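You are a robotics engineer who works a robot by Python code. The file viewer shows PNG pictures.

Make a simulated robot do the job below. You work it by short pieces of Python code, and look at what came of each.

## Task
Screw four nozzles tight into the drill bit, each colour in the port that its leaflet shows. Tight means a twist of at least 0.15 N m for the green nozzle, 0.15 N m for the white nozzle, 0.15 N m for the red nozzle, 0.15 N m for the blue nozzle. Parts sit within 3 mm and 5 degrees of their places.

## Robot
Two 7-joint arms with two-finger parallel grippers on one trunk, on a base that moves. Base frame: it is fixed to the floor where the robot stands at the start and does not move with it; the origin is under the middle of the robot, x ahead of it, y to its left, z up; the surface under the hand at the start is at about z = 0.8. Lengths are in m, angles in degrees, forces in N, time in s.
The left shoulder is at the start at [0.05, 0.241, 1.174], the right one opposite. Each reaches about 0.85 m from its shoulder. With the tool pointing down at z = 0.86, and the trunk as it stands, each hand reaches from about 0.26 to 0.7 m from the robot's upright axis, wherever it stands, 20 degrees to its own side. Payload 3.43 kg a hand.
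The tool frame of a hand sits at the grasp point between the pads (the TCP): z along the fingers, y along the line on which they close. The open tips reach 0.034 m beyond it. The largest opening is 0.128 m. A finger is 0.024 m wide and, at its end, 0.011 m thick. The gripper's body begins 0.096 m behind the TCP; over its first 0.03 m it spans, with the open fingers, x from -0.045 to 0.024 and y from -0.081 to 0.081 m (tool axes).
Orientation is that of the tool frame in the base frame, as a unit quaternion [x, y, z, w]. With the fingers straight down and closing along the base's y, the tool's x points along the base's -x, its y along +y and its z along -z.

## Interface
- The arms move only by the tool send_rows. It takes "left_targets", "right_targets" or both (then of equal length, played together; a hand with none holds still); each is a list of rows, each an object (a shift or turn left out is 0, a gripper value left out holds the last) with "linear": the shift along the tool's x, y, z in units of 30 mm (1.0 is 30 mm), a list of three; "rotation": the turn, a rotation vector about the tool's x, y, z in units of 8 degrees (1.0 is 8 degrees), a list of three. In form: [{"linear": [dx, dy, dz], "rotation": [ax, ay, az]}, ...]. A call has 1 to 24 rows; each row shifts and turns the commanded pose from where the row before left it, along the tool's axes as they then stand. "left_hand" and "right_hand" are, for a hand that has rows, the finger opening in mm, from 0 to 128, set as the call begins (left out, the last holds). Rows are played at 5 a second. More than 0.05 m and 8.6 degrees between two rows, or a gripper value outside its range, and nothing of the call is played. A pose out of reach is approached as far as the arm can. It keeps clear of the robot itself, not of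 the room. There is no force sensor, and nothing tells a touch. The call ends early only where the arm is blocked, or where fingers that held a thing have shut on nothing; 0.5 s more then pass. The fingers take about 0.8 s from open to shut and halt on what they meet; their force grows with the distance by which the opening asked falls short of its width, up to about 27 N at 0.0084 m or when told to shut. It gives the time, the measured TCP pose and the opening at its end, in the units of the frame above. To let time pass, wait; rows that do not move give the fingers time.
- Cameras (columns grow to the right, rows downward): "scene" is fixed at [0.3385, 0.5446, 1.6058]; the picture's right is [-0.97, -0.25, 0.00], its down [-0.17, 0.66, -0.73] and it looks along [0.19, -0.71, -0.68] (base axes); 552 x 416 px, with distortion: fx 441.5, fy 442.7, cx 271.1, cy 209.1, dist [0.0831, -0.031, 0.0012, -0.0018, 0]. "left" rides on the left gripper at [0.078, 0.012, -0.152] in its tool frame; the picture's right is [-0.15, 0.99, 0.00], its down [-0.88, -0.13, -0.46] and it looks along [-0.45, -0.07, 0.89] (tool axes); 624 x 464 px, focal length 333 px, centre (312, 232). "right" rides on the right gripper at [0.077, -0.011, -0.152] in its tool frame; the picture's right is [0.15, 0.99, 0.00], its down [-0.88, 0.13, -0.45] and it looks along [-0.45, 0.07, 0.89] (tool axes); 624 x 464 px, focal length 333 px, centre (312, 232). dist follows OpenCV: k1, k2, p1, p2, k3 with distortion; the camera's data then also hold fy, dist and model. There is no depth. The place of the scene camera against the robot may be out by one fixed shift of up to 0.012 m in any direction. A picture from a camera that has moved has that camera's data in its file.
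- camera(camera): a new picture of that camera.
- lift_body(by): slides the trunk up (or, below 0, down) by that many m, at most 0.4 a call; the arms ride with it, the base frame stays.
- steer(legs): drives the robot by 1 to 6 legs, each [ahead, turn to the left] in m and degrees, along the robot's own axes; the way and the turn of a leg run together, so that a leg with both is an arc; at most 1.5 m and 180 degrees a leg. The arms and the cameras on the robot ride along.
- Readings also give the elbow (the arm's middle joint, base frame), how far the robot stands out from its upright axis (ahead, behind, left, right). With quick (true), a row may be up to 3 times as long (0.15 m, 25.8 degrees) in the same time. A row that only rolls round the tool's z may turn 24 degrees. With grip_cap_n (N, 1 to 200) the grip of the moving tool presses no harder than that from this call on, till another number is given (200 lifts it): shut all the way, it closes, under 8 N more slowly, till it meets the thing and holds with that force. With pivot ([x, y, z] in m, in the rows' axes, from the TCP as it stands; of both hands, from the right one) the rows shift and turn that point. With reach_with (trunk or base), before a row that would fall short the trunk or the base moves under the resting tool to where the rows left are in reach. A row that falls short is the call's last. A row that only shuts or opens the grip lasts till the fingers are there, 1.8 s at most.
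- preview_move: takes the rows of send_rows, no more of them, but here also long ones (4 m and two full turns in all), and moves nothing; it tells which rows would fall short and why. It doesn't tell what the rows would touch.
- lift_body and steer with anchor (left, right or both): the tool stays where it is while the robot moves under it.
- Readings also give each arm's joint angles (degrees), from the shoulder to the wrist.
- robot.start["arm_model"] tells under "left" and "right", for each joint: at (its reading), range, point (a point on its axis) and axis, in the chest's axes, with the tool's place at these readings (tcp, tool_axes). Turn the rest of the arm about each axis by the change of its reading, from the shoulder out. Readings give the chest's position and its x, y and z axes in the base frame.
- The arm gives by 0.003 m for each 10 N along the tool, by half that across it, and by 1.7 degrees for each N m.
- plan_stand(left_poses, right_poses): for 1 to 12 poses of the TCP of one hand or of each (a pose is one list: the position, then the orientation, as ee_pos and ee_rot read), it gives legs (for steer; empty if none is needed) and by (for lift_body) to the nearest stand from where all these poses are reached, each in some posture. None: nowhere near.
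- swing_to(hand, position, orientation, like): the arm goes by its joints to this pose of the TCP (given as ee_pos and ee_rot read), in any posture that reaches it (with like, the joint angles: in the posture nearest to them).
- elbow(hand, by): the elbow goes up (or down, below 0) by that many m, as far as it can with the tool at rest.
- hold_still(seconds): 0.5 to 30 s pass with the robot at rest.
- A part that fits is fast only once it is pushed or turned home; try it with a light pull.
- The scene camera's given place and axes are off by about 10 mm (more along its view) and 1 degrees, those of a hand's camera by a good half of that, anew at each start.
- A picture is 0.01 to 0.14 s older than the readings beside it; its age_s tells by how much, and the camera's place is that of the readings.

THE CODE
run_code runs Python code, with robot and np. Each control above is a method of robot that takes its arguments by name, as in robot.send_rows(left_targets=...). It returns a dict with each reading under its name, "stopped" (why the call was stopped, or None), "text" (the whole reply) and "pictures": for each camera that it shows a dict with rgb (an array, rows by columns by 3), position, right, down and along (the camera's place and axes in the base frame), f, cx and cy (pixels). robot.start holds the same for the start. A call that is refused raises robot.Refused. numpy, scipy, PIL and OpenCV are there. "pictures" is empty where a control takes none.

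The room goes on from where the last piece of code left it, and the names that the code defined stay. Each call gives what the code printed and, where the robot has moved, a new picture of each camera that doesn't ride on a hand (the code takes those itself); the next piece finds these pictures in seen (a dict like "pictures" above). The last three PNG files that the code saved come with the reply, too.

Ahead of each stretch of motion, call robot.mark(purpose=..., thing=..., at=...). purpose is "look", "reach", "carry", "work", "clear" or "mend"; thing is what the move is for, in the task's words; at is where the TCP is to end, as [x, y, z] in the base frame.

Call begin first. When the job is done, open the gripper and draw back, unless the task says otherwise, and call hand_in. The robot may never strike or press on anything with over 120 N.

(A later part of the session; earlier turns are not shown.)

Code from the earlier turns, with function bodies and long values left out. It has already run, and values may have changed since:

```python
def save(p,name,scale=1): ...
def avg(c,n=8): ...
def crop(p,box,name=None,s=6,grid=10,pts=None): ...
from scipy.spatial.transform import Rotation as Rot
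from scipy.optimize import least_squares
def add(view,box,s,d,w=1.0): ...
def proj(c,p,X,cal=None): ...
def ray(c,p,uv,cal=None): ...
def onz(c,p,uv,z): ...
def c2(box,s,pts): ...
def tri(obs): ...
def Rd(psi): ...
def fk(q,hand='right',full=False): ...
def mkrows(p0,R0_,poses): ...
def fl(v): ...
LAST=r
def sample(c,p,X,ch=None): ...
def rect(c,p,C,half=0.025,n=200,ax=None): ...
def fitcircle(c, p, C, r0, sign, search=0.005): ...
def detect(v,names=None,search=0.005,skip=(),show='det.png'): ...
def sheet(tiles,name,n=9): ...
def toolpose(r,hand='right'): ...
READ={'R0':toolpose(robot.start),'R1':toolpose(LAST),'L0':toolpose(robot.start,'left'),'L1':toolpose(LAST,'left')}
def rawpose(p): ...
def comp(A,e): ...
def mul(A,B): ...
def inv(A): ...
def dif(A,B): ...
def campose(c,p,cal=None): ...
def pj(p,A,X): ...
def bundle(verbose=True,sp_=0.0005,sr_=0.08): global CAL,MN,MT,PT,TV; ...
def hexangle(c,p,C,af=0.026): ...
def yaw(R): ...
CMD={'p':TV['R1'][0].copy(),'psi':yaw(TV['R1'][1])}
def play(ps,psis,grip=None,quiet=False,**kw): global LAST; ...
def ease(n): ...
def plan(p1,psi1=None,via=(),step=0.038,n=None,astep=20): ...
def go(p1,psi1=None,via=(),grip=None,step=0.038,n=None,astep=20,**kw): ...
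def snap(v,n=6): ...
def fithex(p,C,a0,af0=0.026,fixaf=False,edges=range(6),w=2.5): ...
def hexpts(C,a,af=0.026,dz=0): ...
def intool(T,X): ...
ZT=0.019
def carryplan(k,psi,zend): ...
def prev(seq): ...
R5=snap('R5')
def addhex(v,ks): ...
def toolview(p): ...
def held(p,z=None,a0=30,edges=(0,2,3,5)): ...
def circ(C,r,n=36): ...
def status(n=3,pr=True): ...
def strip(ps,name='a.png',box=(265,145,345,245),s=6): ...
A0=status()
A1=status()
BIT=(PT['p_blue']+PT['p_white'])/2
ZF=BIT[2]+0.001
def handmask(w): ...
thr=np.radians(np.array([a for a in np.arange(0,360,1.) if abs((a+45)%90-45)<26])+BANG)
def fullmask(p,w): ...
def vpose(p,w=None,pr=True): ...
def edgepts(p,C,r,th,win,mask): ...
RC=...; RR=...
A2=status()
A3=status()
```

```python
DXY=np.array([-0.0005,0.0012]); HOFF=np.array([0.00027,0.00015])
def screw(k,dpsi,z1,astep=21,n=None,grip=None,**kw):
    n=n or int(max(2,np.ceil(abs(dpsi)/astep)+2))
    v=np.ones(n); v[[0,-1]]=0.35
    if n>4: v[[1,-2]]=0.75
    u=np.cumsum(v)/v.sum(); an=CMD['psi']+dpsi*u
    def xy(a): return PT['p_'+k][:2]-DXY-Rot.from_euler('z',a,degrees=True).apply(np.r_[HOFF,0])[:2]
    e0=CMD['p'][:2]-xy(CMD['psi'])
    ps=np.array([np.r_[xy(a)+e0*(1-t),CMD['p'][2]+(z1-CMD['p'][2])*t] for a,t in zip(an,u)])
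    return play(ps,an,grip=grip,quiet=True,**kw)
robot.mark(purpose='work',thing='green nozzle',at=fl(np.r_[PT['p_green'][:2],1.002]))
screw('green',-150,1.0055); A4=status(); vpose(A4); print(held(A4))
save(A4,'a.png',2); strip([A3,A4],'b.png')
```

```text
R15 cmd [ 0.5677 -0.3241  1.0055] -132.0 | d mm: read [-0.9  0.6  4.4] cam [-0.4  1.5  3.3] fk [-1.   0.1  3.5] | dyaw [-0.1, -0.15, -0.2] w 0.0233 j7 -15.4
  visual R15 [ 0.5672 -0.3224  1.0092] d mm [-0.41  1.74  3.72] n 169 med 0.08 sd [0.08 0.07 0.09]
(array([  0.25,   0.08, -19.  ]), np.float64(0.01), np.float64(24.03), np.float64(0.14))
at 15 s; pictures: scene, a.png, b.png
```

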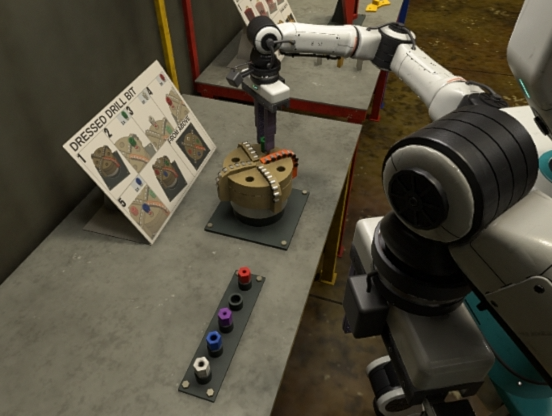

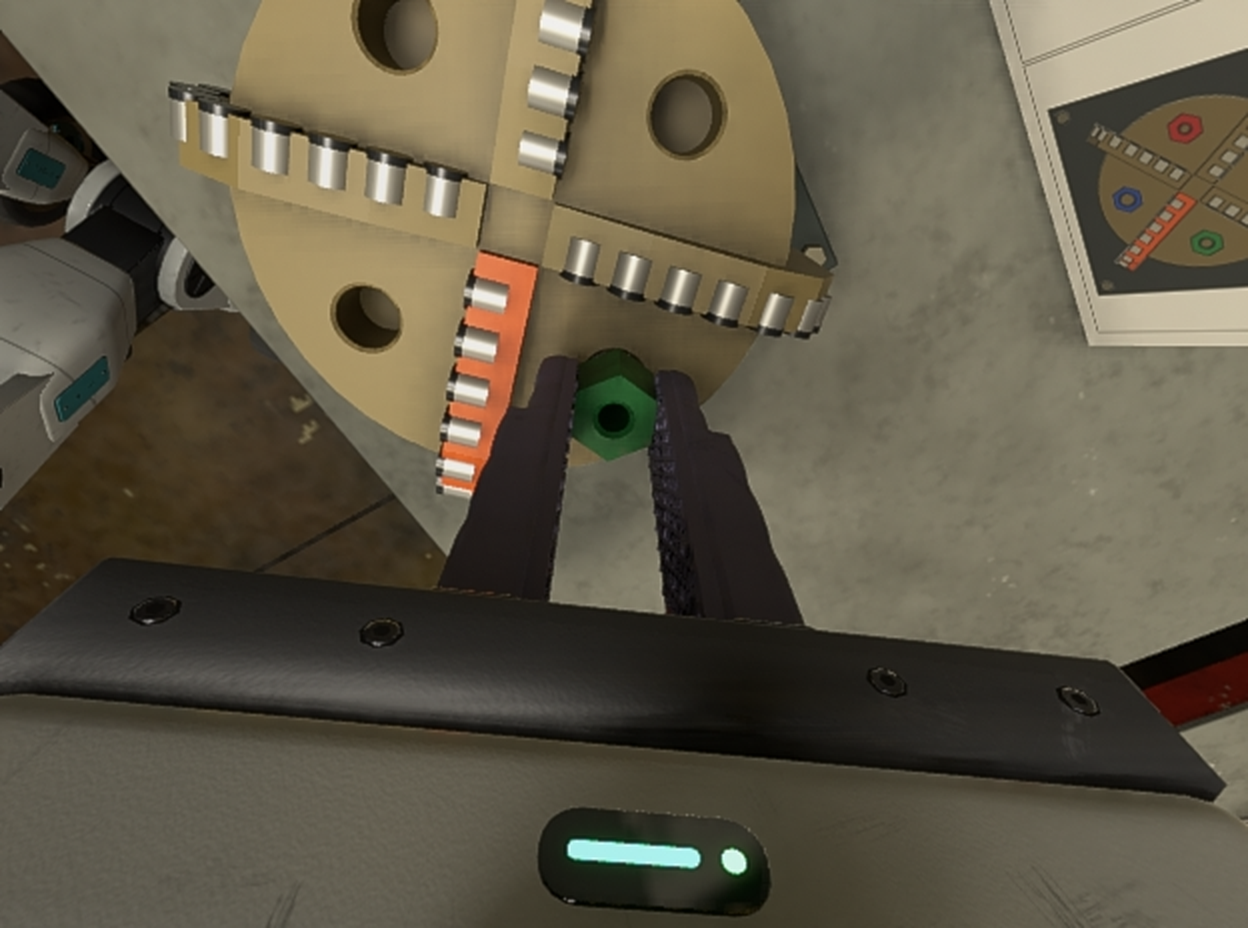

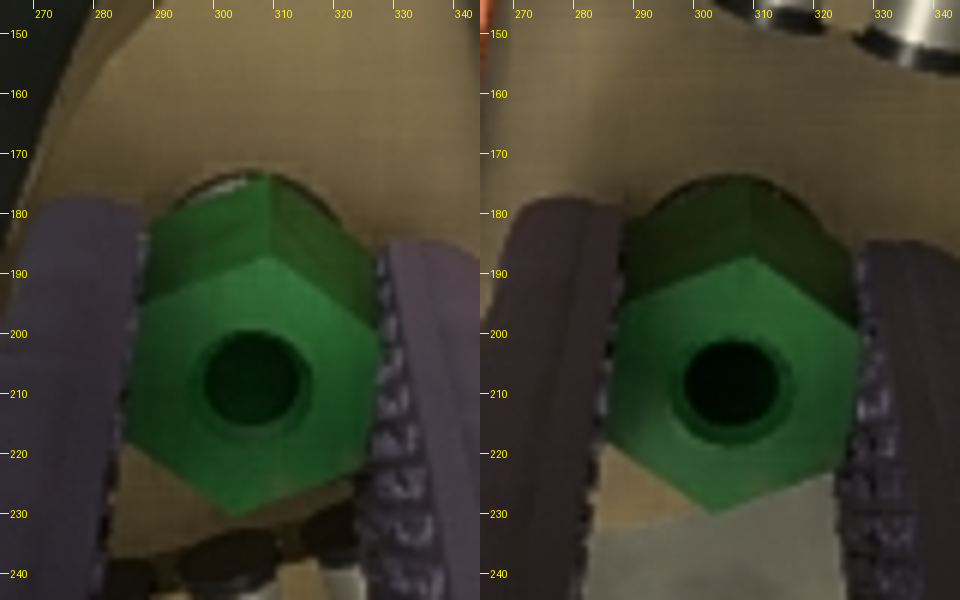

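```python
screw('green',-180,1.005); A5=status(); vpose(A5); print(held(A5))
strip([A3,A4,A5],'b.png')
```

```text
R16 cmd [ 0.5675 -0.3247  1.005 ] -312.0 | d mm: read [-2.5  1.4  3.6] cam [-0.8  2.3  4.9] fk [-0.4  1.1  3.7] | dyaw [0.41, 0.34, 0.21] w 0.0233 j7 164.1
  visual R16 [ 0.5669 -0.3235  1.0083] d mm [-0.66  1.24  3.3 ] n 96 med 0.07 sd [0.1  0.15 0.3 ]
(array([  0.26,   0.02, -19.  ]), np.float64(-0.6), np.float64(24.07), np.float64(0.17))
at 18 s; pictures: scene, b.png
```

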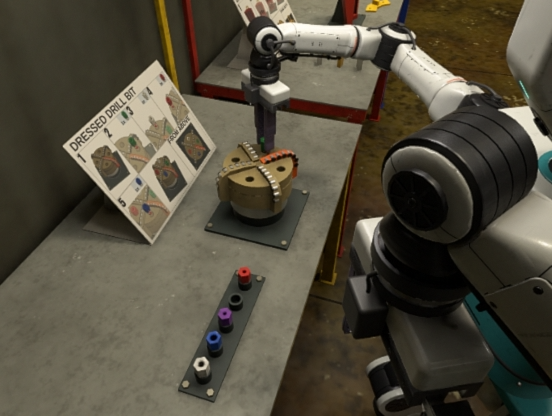

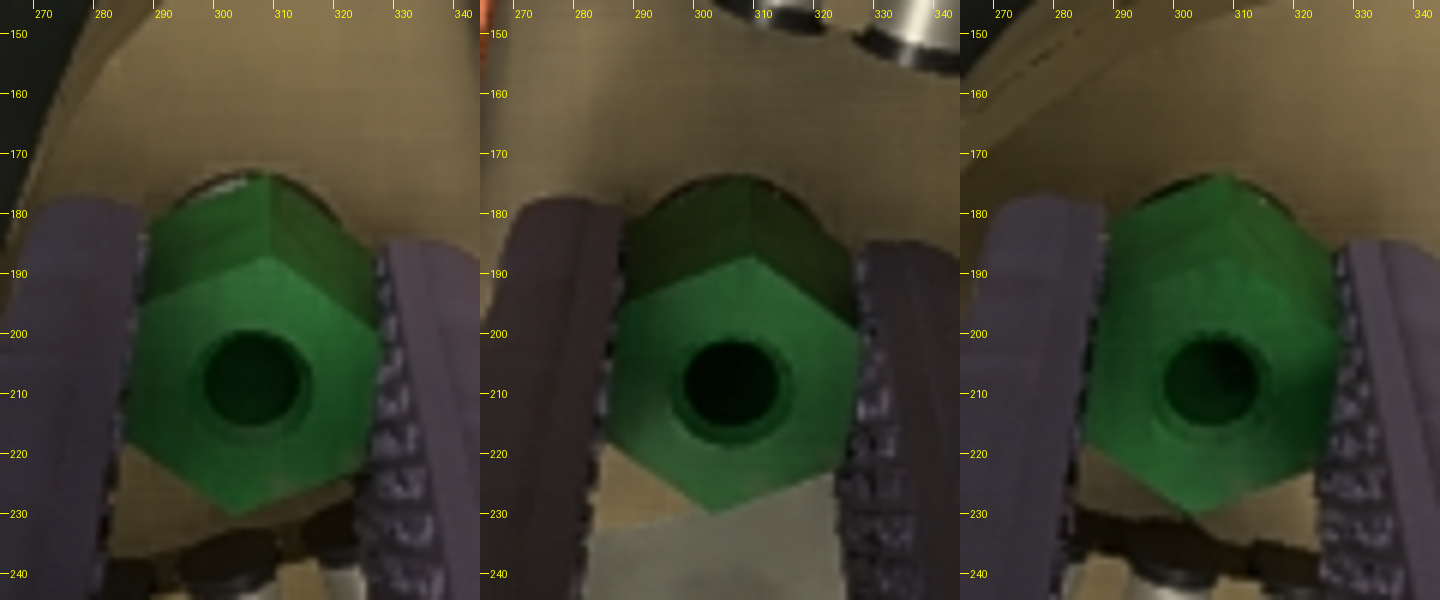

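```python
play([CMD['p']+[0,0,0.0048]],[CMD['psi']],grip=38,quiet=True)
B0=status(); print(held(B0,edges=range(6)))
assert LAST['right_grip_width']>0.035
screw('green',300,CMD['p'][2],astep=23); B1=status(); vpose(B1); print(held(B1,edges=range(6)))
h=held(B1,edges=range(6))
assert abs(h[1])<8 and np.abs(h[0][:2]).max()<2
play([CMD['p']],[CMD['psi']],grip=0,quiet=True); B2=status(); print(held(B2))
strip([B0,B1,B2],'b.png')
print('blade',tri([(A1['name'],c2((200,60),4,(640,627))),(A4['name'],c2((0,0),2,(538,267)))]),tri([(A1['name'],c2((200,60),4,(743,610))),(A4['name'],c2((0,0),2,(480,251)))]))
print('cutter',tri([(A1['name'],c2((200,60),4,(825,665))),(A4['name'],c2((0,0),2,(443,194)))]),tri([(A1['name'],c2((200,60),4,(1004,635))),(A4['name'],c2((0,0),2,(328,165)))]))
```

```text
R17 cmd [ 0.5675 -0.3247  1.0098] -312.0 | d mm: read [-0.   1.3 -0.4] cam [-1.5  0.5 -1.3] fk [-0.5  0.6 -0.2] | dyaw [0.26, 0.25, 0.19] w 0.0383 j7 164.1
(array([  0.84,   0.94, -19.  ]), np.float64(0.02), np.float64(24.03), np.float64(0.15))
R18 cmd [ 0.5673 -0.3245  1.0098] -12.0 | d mm: read [-0.6  1.8 -0.2] cam [-1.2  2.3  0.2] fk [-1.   0.8 -0.9] | dyaw [0.18, 0.08, 0.13] w 0.0383 j7 -135.8
  visual R18 [ 0.5661 -0.3228  1.0089] d mm [-1.16  1.67 -0.94] n 179 med 0.06 sd [0.07 0.07 0.13]
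(array([  0.5 ,   0.15, -19.  ]), np.float64(0.18), np.float64(24.03), np.float64(0.1))
R19 cmd [ 0.5673 -0.3245  1.0098] -12.0 | d mm: read [-0.5  1.8 -0.1] cam [-1.1  2.3  0.3] fk [-1.1  0.8 -0.3] | dyaw [0.29, 0.09, 0.13] w 0.0236 j7 -135.8
(array([  0.19,   0.09, -19.  ]), np.float64(0.03), np.float64(23.85), np.float64(0.1))
blade (array([ 0.5694, -0.2785,  0.9601]), [array([ 0.1, -0. ]), array([0.1, 0. ])]) (array([ 0.558 , -0.2646,  0.962 ]), [array([-0.3,  0.1]), array([-0.4, -0.1])])
cutter (array([ 0.56  , -0.2466,  0.9643]), [array([-0.2,  0. ]), array([-0.3, -0.1])]) (array([ 0.5401, -0.2238,  0.9686]), [array([ 0.1, -0. ]), array([0.1, 0. ])])
at 23 s; pictures: scene, b.png
```

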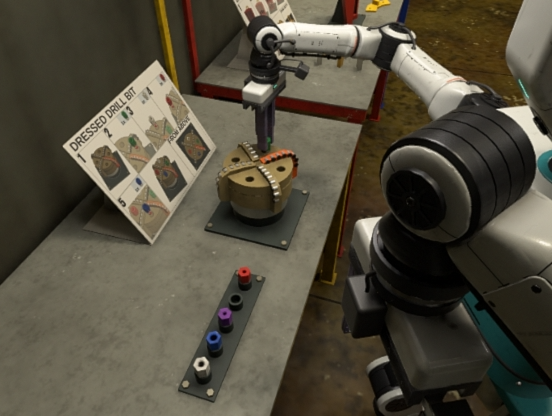

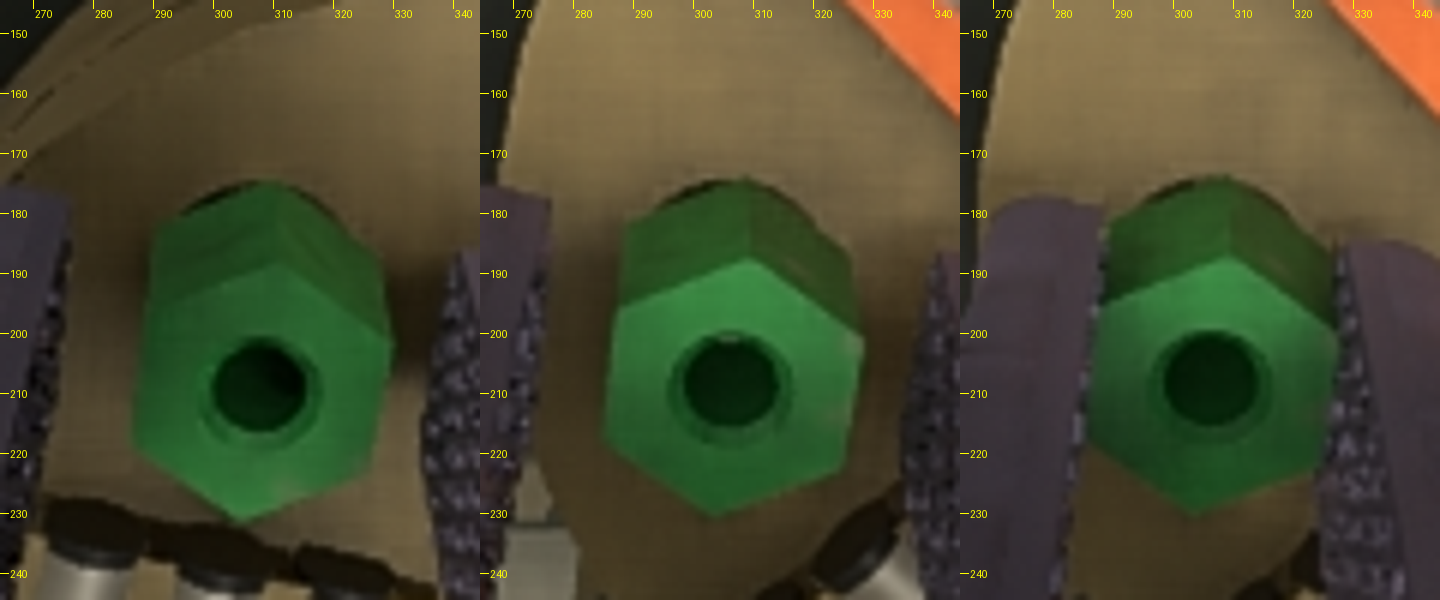

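```python
DXY=np.array([-0.0008,0.0012]); HOFF=np.array([0.0003,0.0001])
screw('green',-150,CMD['p'][2]-0.002,astep=23,grip_cap_n=15); B3=status(); vpose(B3); h=held(B3); print(h)
if abs(h[1])<2 and LAST['right_grip_width']<0.0243:
    screw('green',-150,CMD['p'][2]-0.0007,astep=23); B4=status(); vpose(B4); h=held(B4); print(h)
    strip([B2,B3,B4],'b.png')
else: strip([B2,B3],'b.png')
```

```text
R20 cmd [ 0.5681 -0.3242  1.0078] -162.0 | d mm: read [-2.4  1.6  1.5] cam [-0.5  1.1  2.1] fk [-1.6  0.5 -0.2] | dyaw [-0.05, -0.01, -0.18] w 0.0237 j7 14.6
  visual R20 [ 0.5676 -0.3224  1.0082] d mm [-0.52  1.84  0.4 ] n 208 med 0.09 sd [0.07 0.07 0.1 ]
(array([  0.21,   0.03, -19.  ]), np.float64(0.05), np.float64(23.89), np.float64(0.11))
R21 cmd [ 0.5678 -0.3247  1.0071] -312.0 | d mm: read [-2.   2.2  0.3] cam [-1.6  1.1  1.1] fk [-1.5  0.8  0.2] | dyaw [-0.1, 0.08, 0.02] w 0.0237 j7 164.3
  visual R21 [ 0.5664 -0.3236  1.0075] d mm [-1.31  1.05  0.38] n 99 med 0.08 sd [0.1  0.15 0.29]
(array([  0.17,  -0.07, -19.  ]), np.float64(-0.68), np.float64(24.07), np.float64(0.15))
at 27 s; pictures: scene, b.png
```

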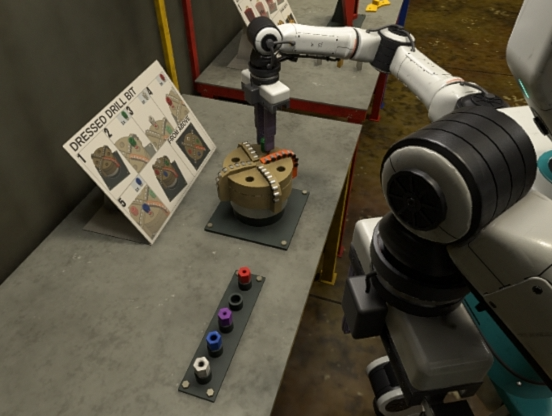

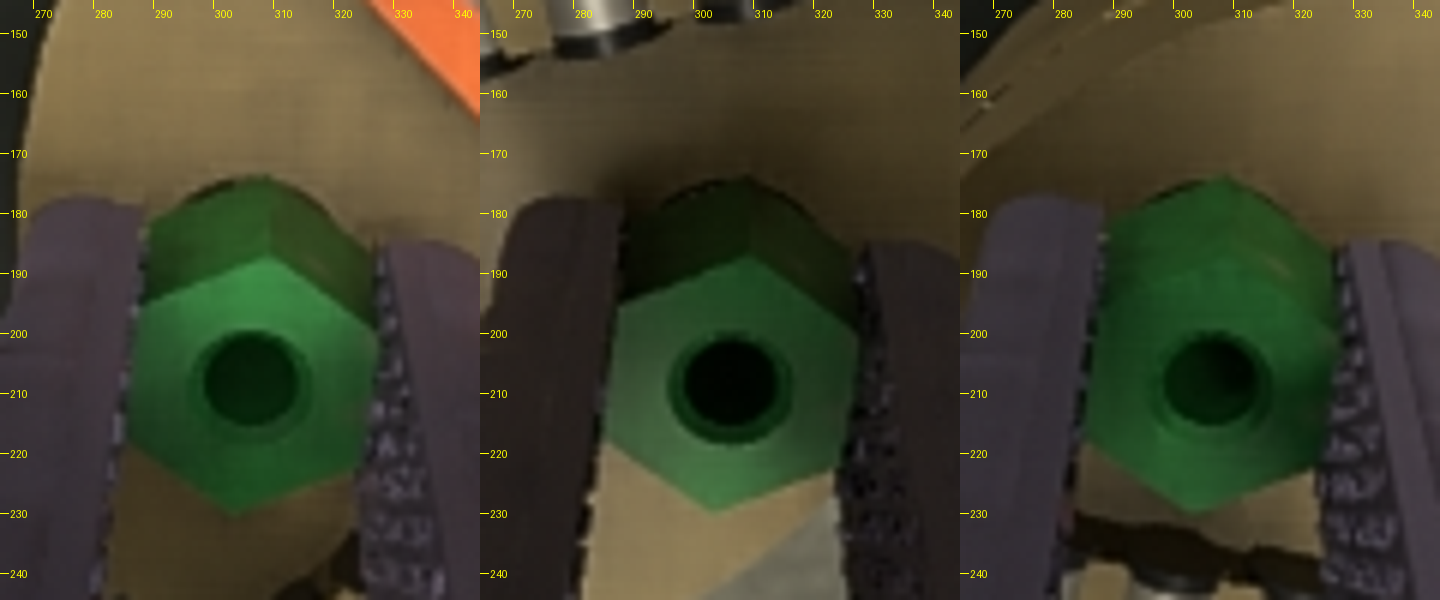

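```python
TURN={'green':630}
def nozzle_top(p,k,a0=None):
    # top face height from the hex seen with open fingers, taking the nozzle to stand on the port's axis
    C,a,af,rms=fithex(p,np.r_[PT['p_'+k][:2],p['Tv'][0][2]-0.020],CMD['psi']+30 if a0 is None else a0,0.0241)
    o=p['pose'][0]; d=C-o; t=np.dot(PT['p_'+k][:2]-o[:2],d[:2])/np.dot(d[:2],d[:2])
    return 'top by axis %.4f by size %.4f angle %.1f'%((o+d*t)[2],(o+d*0.0242/af)[2],a%60)
def regrip(k,back=300,z=None,cap=15):
    z=z or CMD['p'][2]+0.001
    play([np.r_[CMD['p'][:2],z]],[CMD['psi']],grip=38,quiet=True)
    if LAST['right_grip_width']<0.035: robot.hold_still(seconds=0.5)
    screw(k,back,z,astep=23); b=status(); vpose(b); h=held(b,edges=range(6)); print('  open',h,nozzle_top(b,k))
    assert abs(h[1])<8 and np.abs(h[0][:2]).max()<3
    play([CMD['p']],[CMD['psi']],grip=0,quiet=True,grip_cap_n=cap); print('  shut',LAST['right_grip_width'],LAST['clock'])
    return b
def stroke(k,a,press=0.0,**kw):
    screw(k,-a,CMD['p'][2]-press-0.002*a/360,**{'astep':23,**kw}); TURN[k]+=a; b=status(); vpose(b); h=held(b); print('  turned',TURN[k],h)
    b['free']=abs(h[1])<2 and LAST['right_grip_width']<0.0243 and not LAST['stopped']
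    return b
L=[regrip('green')]
L.append(stroke('green',150,0.001))
if L[-1]['free']: L.append(stroke('green',150))
strip(L,'b.png')
```

```text
R22 cmd [ 0.5676 -0.3244  1.0081] -12.0 | d mm: read [-0.1  2.  -0.6] cam [-0.5  1.2 -1.7] fk [-1.  1. -2.] | dyaw [0.07, 0.16, 0.09] w 0.0377 j7 -135.5
  visual R22 [ 0.5669 -0.3222  1.0066] d mm [-0.69  2.2  -1.53] n 178 med 0.06 sd [0.07 0.07 0.14]
  open (array([  0.31,  -0.35, -19.  ]), np.float64(-0.11), np.float64(24.14), np.float64(0.11)) top by axis 0.9876 by size 0.9872 angle 18.0
  shut 0.0239 32.6
R23 cmd [ 0.5681 -0.3242  1.0063] -162.0 | d mm: read [-2.   1.2  0.4] cam [-1.7  0.9 -0.5] fk [-2.   0.6 -0.7] | dyaw [-0.17, -0.08, -0.19] w 0.0239 j7 14.6
  visual R23 [ 0.5673 -0.3225  1.0056] d mm [-0.81  1.75 -0.69] n 207 med 0.09 sd [0.1  0.07 0.11]
  turned 780 (array([  0.22,   0.05, -19.  ]), np.float64(-0.19), np.float64(24.07), np.float64(0.1))
R24 cmd [ 0.5678 -0.3247  1.0054] -312.0 | d mm: read [-1.4  1.  -0.5] cam [-1.   2.  -0.6] fk [-1.2  0.8 -1. ] | dyaw [-0.1, -0.02, -0.09] w 0.0238 j7 164.5
  visual R24 [ 0.5667 -0.3234  1.0051] d mm [-1.02  1.32 -0.33] n 97 med 0.08 sd [0.1  0.15 0.28]
  turned 930 (array([  0.37,   0.06, -19.  ]), np.float64(-0.18), np.float64(23.97), np.float64(0.12))
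at 37 s; pictures: scene, b.png
```

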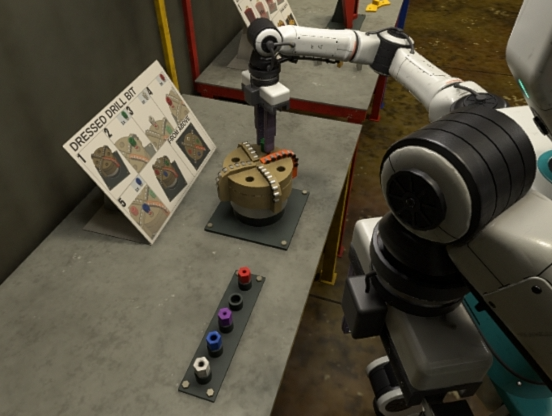

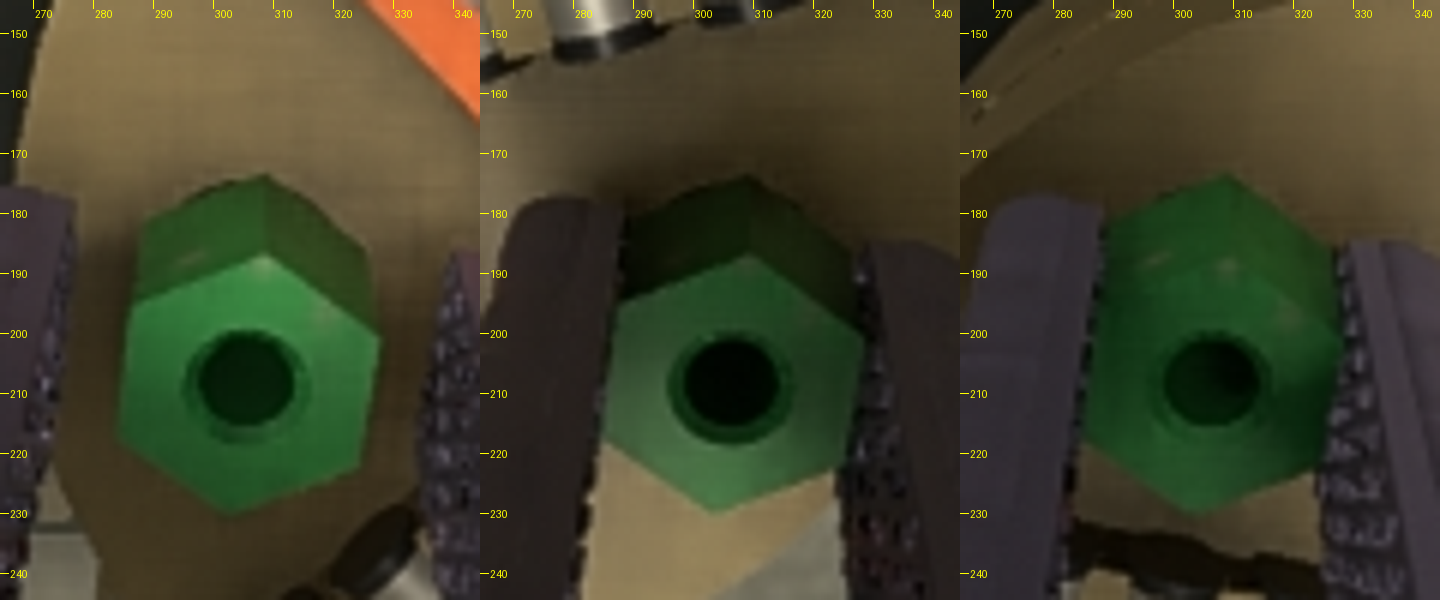

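```python
DXY=np.array([-0.0008,0.0016])
L=[regrip('green',z=1.008)]
L.append(stroke('green',150,0.001))
if L[-1]['free']: L.append(stroke('green',150))
strip(L,'b.png')
```

```text
R25 cmd [ 0.5676 -0.3248  1.008 ] -12.0 | d mm: read [-2.2  2.  -0.6] cam [-1.3  1.8 -1.2] fk [-1.5  1.1 -4.7] | dyaw [0.41, 0.33, 0.22] w 0.0377 j7 -135.9
  visual R25 [ 0.5664 -0.3229  1.007 ] d mm [-1.21  1.94 -1.03] n 177 med 0.07 sd [0.07 0.08 0.14]
  open (array([ -0.12,   0.16, -19.  ]), np.float64(-0.34), np.float64(23.87), np.float64(0.11)) top by axis 0.9860 by size 0.9854 angle 18.0
  shut 0.024 42.4
R26 cmd [ 0.5681 -0.3246  1.0062] -162.0 | d mm: read [-2.1  2.6 -0.5] cam [-1.5  1.5 -0.2] fk [-1.9  0.5 -3.5] | dyaw [0.06, 0.03, -0.08] w 0.0236 j7 14.5
  visual R26 [ 0.5674 -0.3225  1.0059] d mm [-0.71  2.08 -0.3 ] n 207 med 0.09 sd [0.08 0.07 0.1 ]
  turned 1080 (array([ -0.37,  -0.08, -19.  ]), np.float64(0.47), np.float64(23.76), np.float64(0.11))
R27 cmd [ 0.5678 -0.3251  1.0053] -312.0 | d mm: read [-3.   2.2  0.5] cam [-1.3  3.1 -1. ] fk [-1.1  1.8 -5.4] | dyaw [-0.1, -0.01, -0.1] w 0.0236 j7 164.6
  visual R27 [ 0.5667 -0.3235  1.0054] d mm [-1.11  1.57  0.04] n 99 med 0.07 sd [0.1  0.14 0.28]
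  turned 1230 (array([ -0.3 ,  -0.07, -19.  ]), np.float64(0.47), np.float64(23.73), np.float64(0.12))
at 47 s; pictures: scene, b.png
```

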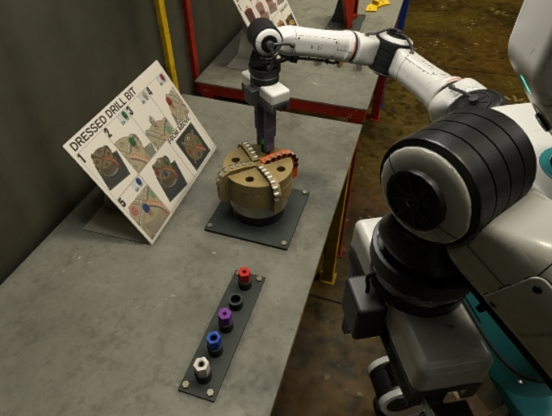

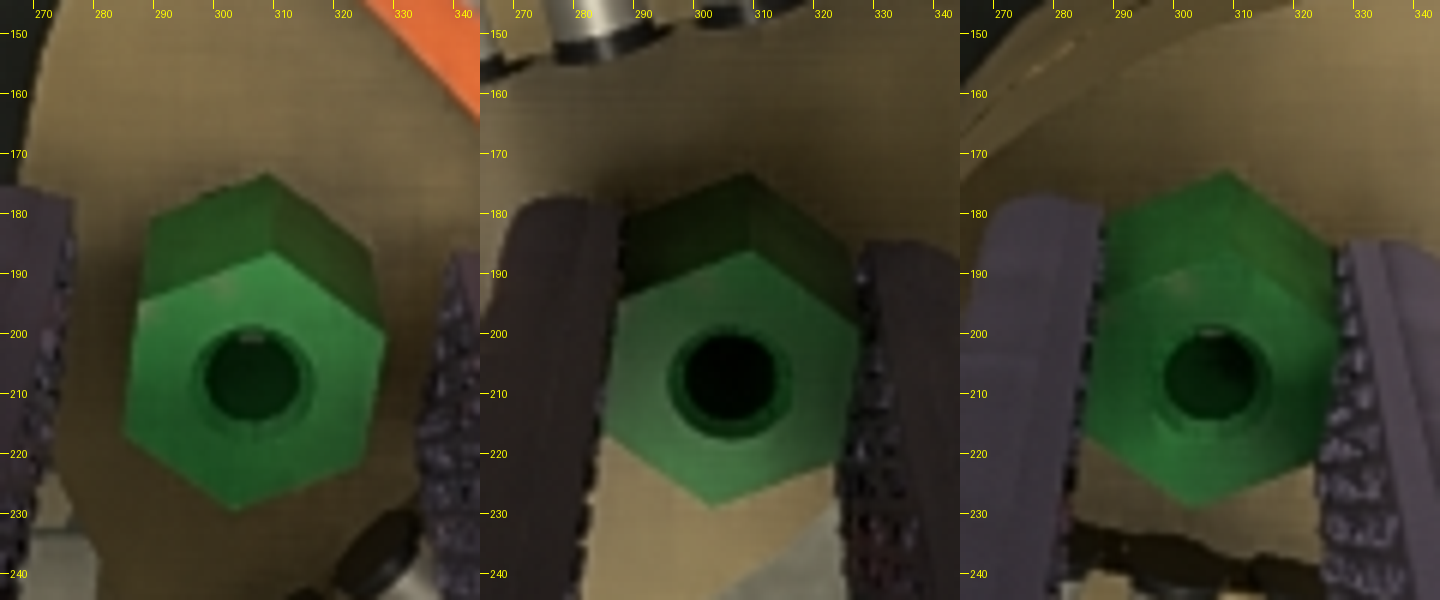

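```python
wrap=lambda a:(a+180)%360-180
def lag(p):
    T2=mul(rawpose(p),inv(MN['right'])); return wrap(yaw(T2[1])-p['cmd']['psi'])*0.65+0.35*wrap(yaw(READ[p['name']][1])-p['cmd']['psi'])
print(LAST['right_joint angles'],LAST['chest position'],LAST['right_elbow'])
L=[regrip('green',z=1.0072)]
for i,a in enumerate([120,50,45,40,45]):
    L.append(stroke('green',a,0.001*(i==0)))
    if not L[-1]['free'] or lag(L[-1])>0.45: break
strip(L,'b.png',s=4)
```

```text
[63.1, 84.6, -49.7, 94.3, -91.5, 103.5, 164.6] [0.0005, 0.0003, 1.1794] [0.31, -0.4611, 1.1708]
R28 cmd [ 0.5676 -0.3248  1.0072] -12.0 | d mm: read [-0.7  1.   0.8] cam [-1.8  0.5  0.3] fk [-1.2  0.  -4.7] | dyaw [0.18, 0.23, 0.22] w 0.0379 j7 -136.1
  visual R28 [ 0.5664 -0.3237  1.0062] d mm [-1.17  1.16 -1.03] n 176 med 0.06 sd [0.07 0.08 0.15]
  open (array([ -0.87,   0.79, -19.  ]), np.float64(-0.17), np.float64(23.76), np.float64(0.11)) top by axis 0.9838 by size 0.9838 angle 18.0
  shut 0.0239 51.9
R29 cmd [ 0.568  -0.3245  1.0055] -132.0 | d mm: read [-0.7  2.1  0.4] cam [-1.8  3.4  0.1] fk [-1.5  0.2 -3.9] | dyaw [-0.2, -0.23, -0.28] w 0.0238 j7 -15.4
  visual R29 [ 0.5672 -0.3224  1.0054] d mm [-0.85  2.1  -0.13] n 168 med 0.07 sd [0.08 0.07 0.09]
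  turned 1350 (array([ -0.91,  -0.08, -19.  ]), np.float64(-0.2), np.float64(23.73), np.float64(0.11))
R30 cmd [ 0.5682 -0.3247  1.0053] -182.0 | d mm: read [-1.   2.5  0.3] cam [-1.   2.8  0.7] fk [-2.1  0.6 -4.2] | dyaw [-0.18, -0.09, -0.14] w 0.0238 j7 34.5
  visual R30 [ 0.5675 -0.3227  1.005 ] d mm [-0.71  2.02 -0.3 ] n 181 med 0.08 sd [0.07 0.08 0.13]
  turned 1400 (array([ -0.86,  -0.09, -19.  ]), np.float64(0.19), np.float64(23.66), np.float64(0.12))
R31 cmd [ 0.5682 -0.325   1.005 ] -227.0 | d mm: read [-0.5  2.9  0.6] cam [-0.5  2.   0. ] fk [-1.1  0.6 -4.6] | dyaw [0.69, 0.52, 0.44] w 0.0245 j7 78.8
  visual R31 [ 0.5683 -0.3226  1.0035] d mm [ 0.12  2.38 -1.48] n 119 med 0.09 sd [0.13 0.17 0.29]
  turned 1445 (array([  0.01,   0.05, -19.  ]), np.float64(4.35), np.float64(23.67), np.float64(0.16))
at 56 s; pictures: scene, b.png
```

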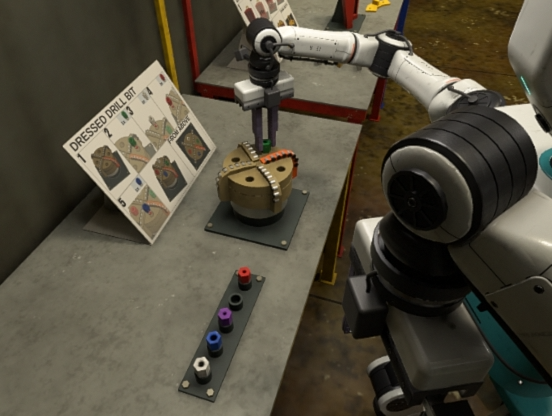

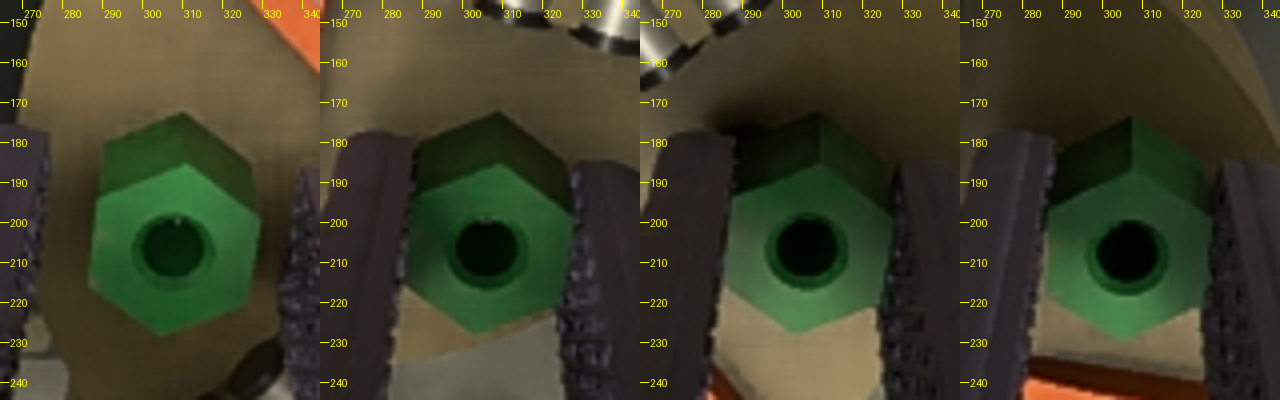

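```python
L.append(stroke('green',7,n=2))
for p in L[-3:]: print(p['name'],lag(p),held(p,z=0.0215,a0=36), 'nozzle angle',p['cmd']['psi']+lag(p)+held(p,z=0.0215,a0=36)[1])
strip(L[-3:],'b.png')
S3=avg('scene'); crop(S3,(235,115,300,175),'a.png',12)
```

```text
R32 cmd [ 0.5681 -0.325   1.005 ] -234.0 | d mm: read [-0.9  1.5  0.5] cam [-1.1  0.4  0.7] fk [-0.9  0.7 -3.8] | dyaw [0.92, 0.9, 0.88] w 0.0254 j7 85.4
  visual R32 [ 0.5683 -0.3244  1.0045] d mm [ 0.2   0.57 -0.52] n 98 med 0.08 sd [0.15 0.16 0.31]
  turned 1452 (array([  0.94,  -0.12, -19.  ]), np.float64(10.99), np.float64(23.66), np.float64(0.17))
R30 -0.12313590310553764 (array([  0.18,   0.05, -21.5 ]), np.float64(0.12), np.float64(23.99), np.float64(0.12)) nozzle angle -182.00313590310554
R31 0.5830060091148368 (array([  1.06,   0.2 , -21.5 ]), np.float64(4.33), np.float64(24.0), np.float64(0.15)) nozzle angle -222.08699399088516
R32 0.9048737593137788 (array([  1.98,   0.05, -21.5 ]), np.float64(10.87), np.float64(23.99), np.float64(0.16)) nozzle angle -222.22512624068622
at 57 s; pictures: scene, b.png, a.png
```

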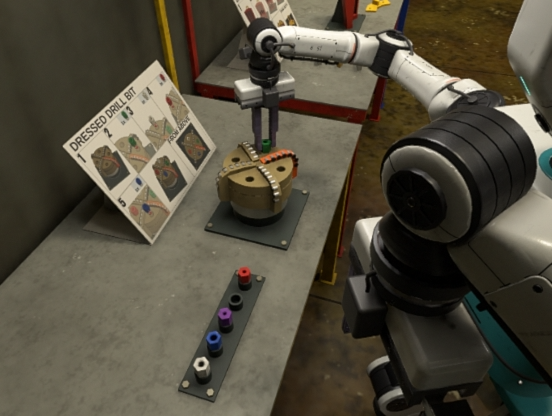

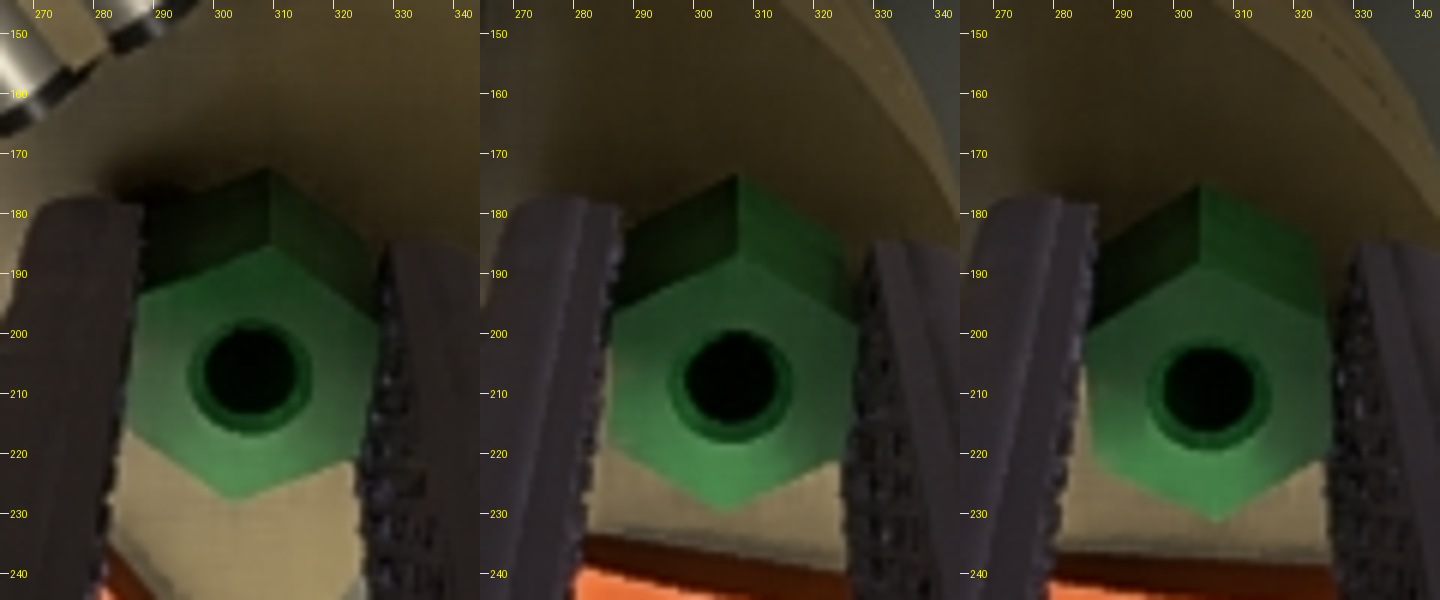

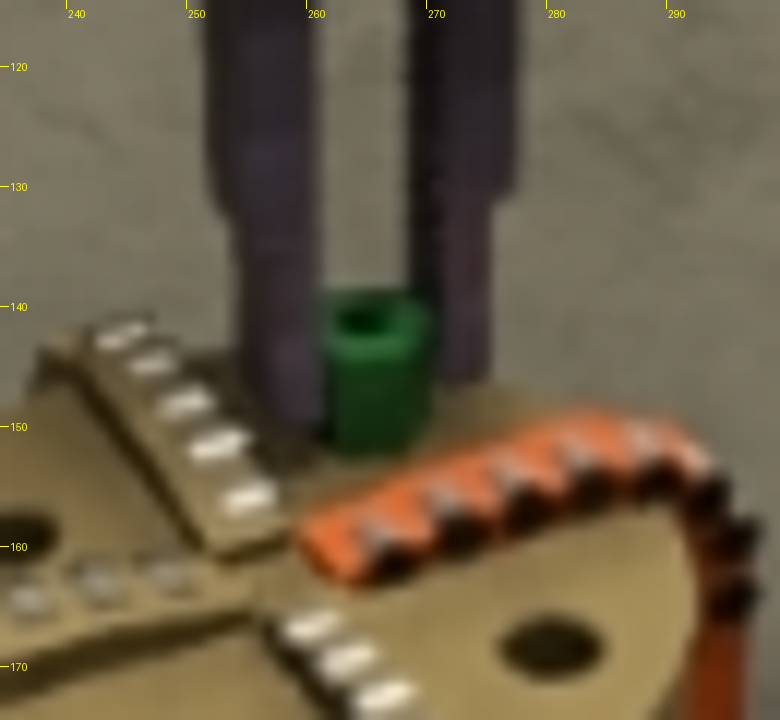

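```python
D3=np.array([-0.0006,0.0015,-0.0012])
def reachplan(k,psi):
    p0=CMD['p']; p1=PT[k]+[0,0,ZT]-D3
    via=[np.r_[p0[:2],1.05],np.r_[p0[:2],1.08],np.r_[p0[:2]*.3+p1[:2]*.7,1.08],np.r_[p1[:2],1.0],np.r_[p1[:2],0.96],np.r_[p1[:2],0.92]]
    ps,an=plan(p1,psi,via,step=0.04); n=len(ps)
    an=CMD['psi']+(psi-CMD['psi'])*np.r_[0,0,ease(n-5),1,1,1]
    return ps,an
ps,an=reachplan('white',-34)
print(np.c_[ps,an,np.linalg.norm(ps[:,:2]-BIT[:2],axis=1)],np.abs(np.diff(an)).max())
print(len(ps),prev(list(zip(ps,an))))
```

```text
[[   0.5681   -0.3249    1.01   -234.        0.0597]
 [   0.5681   -0.322     1.0239 -234.        0.0568]
 [   0.5676   -0.3056    1.039  -231.3049    0.0405]
 [   0.5669   -0.2775    1.0482 -223.7113    0.0129]
 [   0.5659   -0.243     1.0532 -212.0252    0.0229]
 [   0.5649   -0.2053    1.0551 -197.4868    0.0604]
 [   0.5639   -0.1666    1.0547 -181.6363    0.099 ]
 [   0.5628   -0.1281    1.0526 -165.651     0.1375]
 [   0.5618   -0.0896    1.0488 -149.6656    0.176 ]
 [   0.5608   -0.0513    1.0436 -133.6803    0.2143]
 [   0.5597   -0.0133    1.0369 -117.695     0.2523]
 [   0.5587    0.0244    1.0286 -101.7096    0.2901]
 [   0.5577    0.0617    1.0182  -85.7243    0.3273]
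 [   0.5567    0.0981    1.0055  -69.8956    0.3638]
 [   0.5558    0.1332    0.9892  -55.4432    0.3988]
 [   0.555     0.1643    0.9681  -43.8994    0.43  ]
 [   0.5544    0.1861    0.9415  -36.4895    0.4518]
 [   0.5542    0.1945    0.9135  -34.        0.4601]
 [   0.5541    0.1957    0.8912  -34.        0.4614]
 [   0.5541    0.1958    0.8774  -34.        0.4614]
 [   0.5541    0.1958    0.8728  -34.        0.4614]] 15.985341380548675
21 every row is in reach
at 57 s; pictures: scene
```

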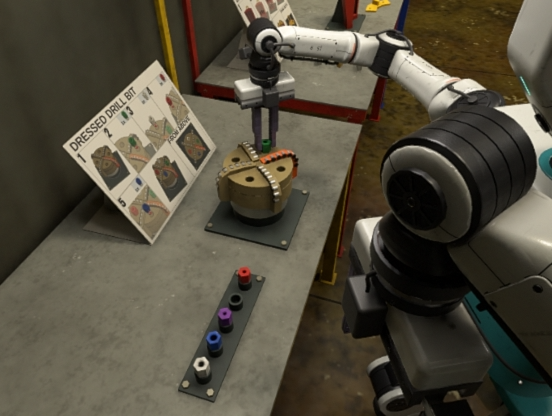

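```python
def reachplan(k,psi):
    p0=CMD['p']; p1=PT[k]+[0,0,ZT]-D3
    via=[np.r_[p0[:2],1.035],np.r_[p0[:2],1.06],np.r_[p0[:2],1.085],np.r_[p0[:2]*.3+p1[:2]*.7,1.09],np.r_[p1[:2],1.03],np.r_[p1[:2],0.98],np.r_[p1[:2],0.93]]
    ps,an=plan(p1,psi,via,step=0.04); n=len(ps)
    an=CMD['psi']+(psi-CMD['psi'])*np.r_[0,0,ease(n-5),1,1,1]
    return ps,an
def rackcheck(k):
    b=status(); h=held(b,edges=range(6)); print('  open',h); return b,h
robot.mark(purpose='clear',thing='green nozzle',at=fl(CMD['p']))
play([CMD['p']+[0,0,0.001]],[CMD['psi']],grip=44,quiet=True)
G=status(); print(held(G,z=0.0215,a0=41,edges=range(6)))
assert LAST['right_grip_width']>0.04
robot.mark(purpose='reach',thing='white nozzle',at=fl(PT['white']+[0,0,ZT]))
play(*reachplan('white',-34))
W0,h=rackcheck('white')
strip([G,W0],'b.png',box=(250,140,370,260)); save(W0,'a.png',1.5)
```

```text
R33 cmd [ 0.5681 -0.325   1.006 ] -234.0 | d mm: read [-2.6  1.3 -0.6] cam [-1.5  0.8 -1.5] fk [-1.7  0.  -5.7] | dyaw [0.51, 0.51, 0.4] w 0.043 j7 85.9
(array([  2.18,  -1.3 , -21.5 ]), np.float64(11.83), np.float64(24.05), np.float64(0.12))
Traceback (most recent call last):
  File "code31", line 15, in <module>
    play(*reachplan('white',-34))
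    ~~~~^^^^^^^^^^^^^^^^^^^^^^^^^
  File "code11", line 20, in play
    r=robot.send_rows(right_targets=rows,**kw); LAST=r
Refused: row 5 steps farther than a row can; nothing moved
at 58 s; pictures: scene
```

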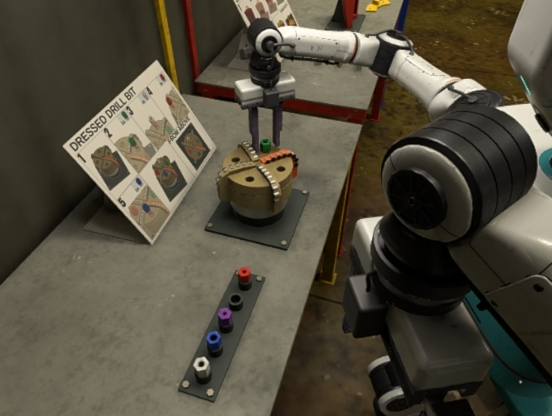

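```python
def turnprofile(dpsi,n,pre,post):
    m=n-pre-post; v=np.ones(m); v[[0,-1]]=0.5
    return dpsi*np.r_[np.zeros(pre),np.cumsum(v)/v.sum(),np.ones(post)]
def reachplan(k,psi):
    p0=CMD['p']; p1=PT[k]+[0,0,ZT]-D3
    via=[np.r_[p0[:2],1.035],np.r_[p0[:2],1.06],np.r_[p0[:2],1.085],np.r_[p0[:2]*.3+p1[:2]*.7,1.09],np.r_[p1[:2],1.03],np.r_[p1[:2],0.98],np.r_[p1[:2],0.93]]
    n=max(len(plan(p1,None,via,step=0.04)[0]),int(np.ceil(abs(psi-CMD['psi'])/8.4))+5)
    ps,_=plan(p1,None,via,n=n)
    return ps,CMD['psi']+turnprofile(psi-CMD['psi'],n,1,3)
ps,an=reachplan('white',-94); t=prev(list(zip(ps,an))); print(len(ps),np.abs(np.diff(an)).max(),t); print(ps[:4],ps[-5:])
assert 'every row' in t
play(ps,an)
W0,h=rackcheck('white')
strip([G,W0],'b.png',box=(250,140,370,260)); save(W0,'a.png',1.5)
```

```text
22 8.235294117647072 every row is in reach
[[ 0.5681 -0.325   1.0107]
 [ 0.5681 -0.3241  1.0241]
 [ 0.5678 -0.3127  1.0416]
 [ 0.5671 -0.287   1.0527]] [[0.5542 0.1913 0.9386]
 [0.5541 0.1952 0.9111]
 [0.5541 0.1958 0.8901]
 [0.5541 0.1958 0.8771]
 [0.5541 0.1958 0.8728]]
t 62.5 cmd [0.5541 0.1958 0.8728] -94.0 err mm [-5.   0.4 -1.2] deg [0.01 0.16 0.35] w 0.0438 q [82.3, 3.5, -89.4, 48.3, -95.8, 85.1, -17.5] chest z 1.1764 stopped None
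R34 cmd [0.5541 0.1958 0.8728] -94.0 | d mm: read [-5.   0.4 -1.2] cam [-3.1  0.4 -1.5] fk [-3.5 -0.1 -4.2] | dyaw [0.35, 0.45, 0.36] w 0.0438 j7 -17.5
  open (array([ -0.12,   2.62, -19.  ]), np.float64(-0.6), np.float64(24.31), np.float64(0.19))
at 63 s; pictures: scene, b.png, a.png
```

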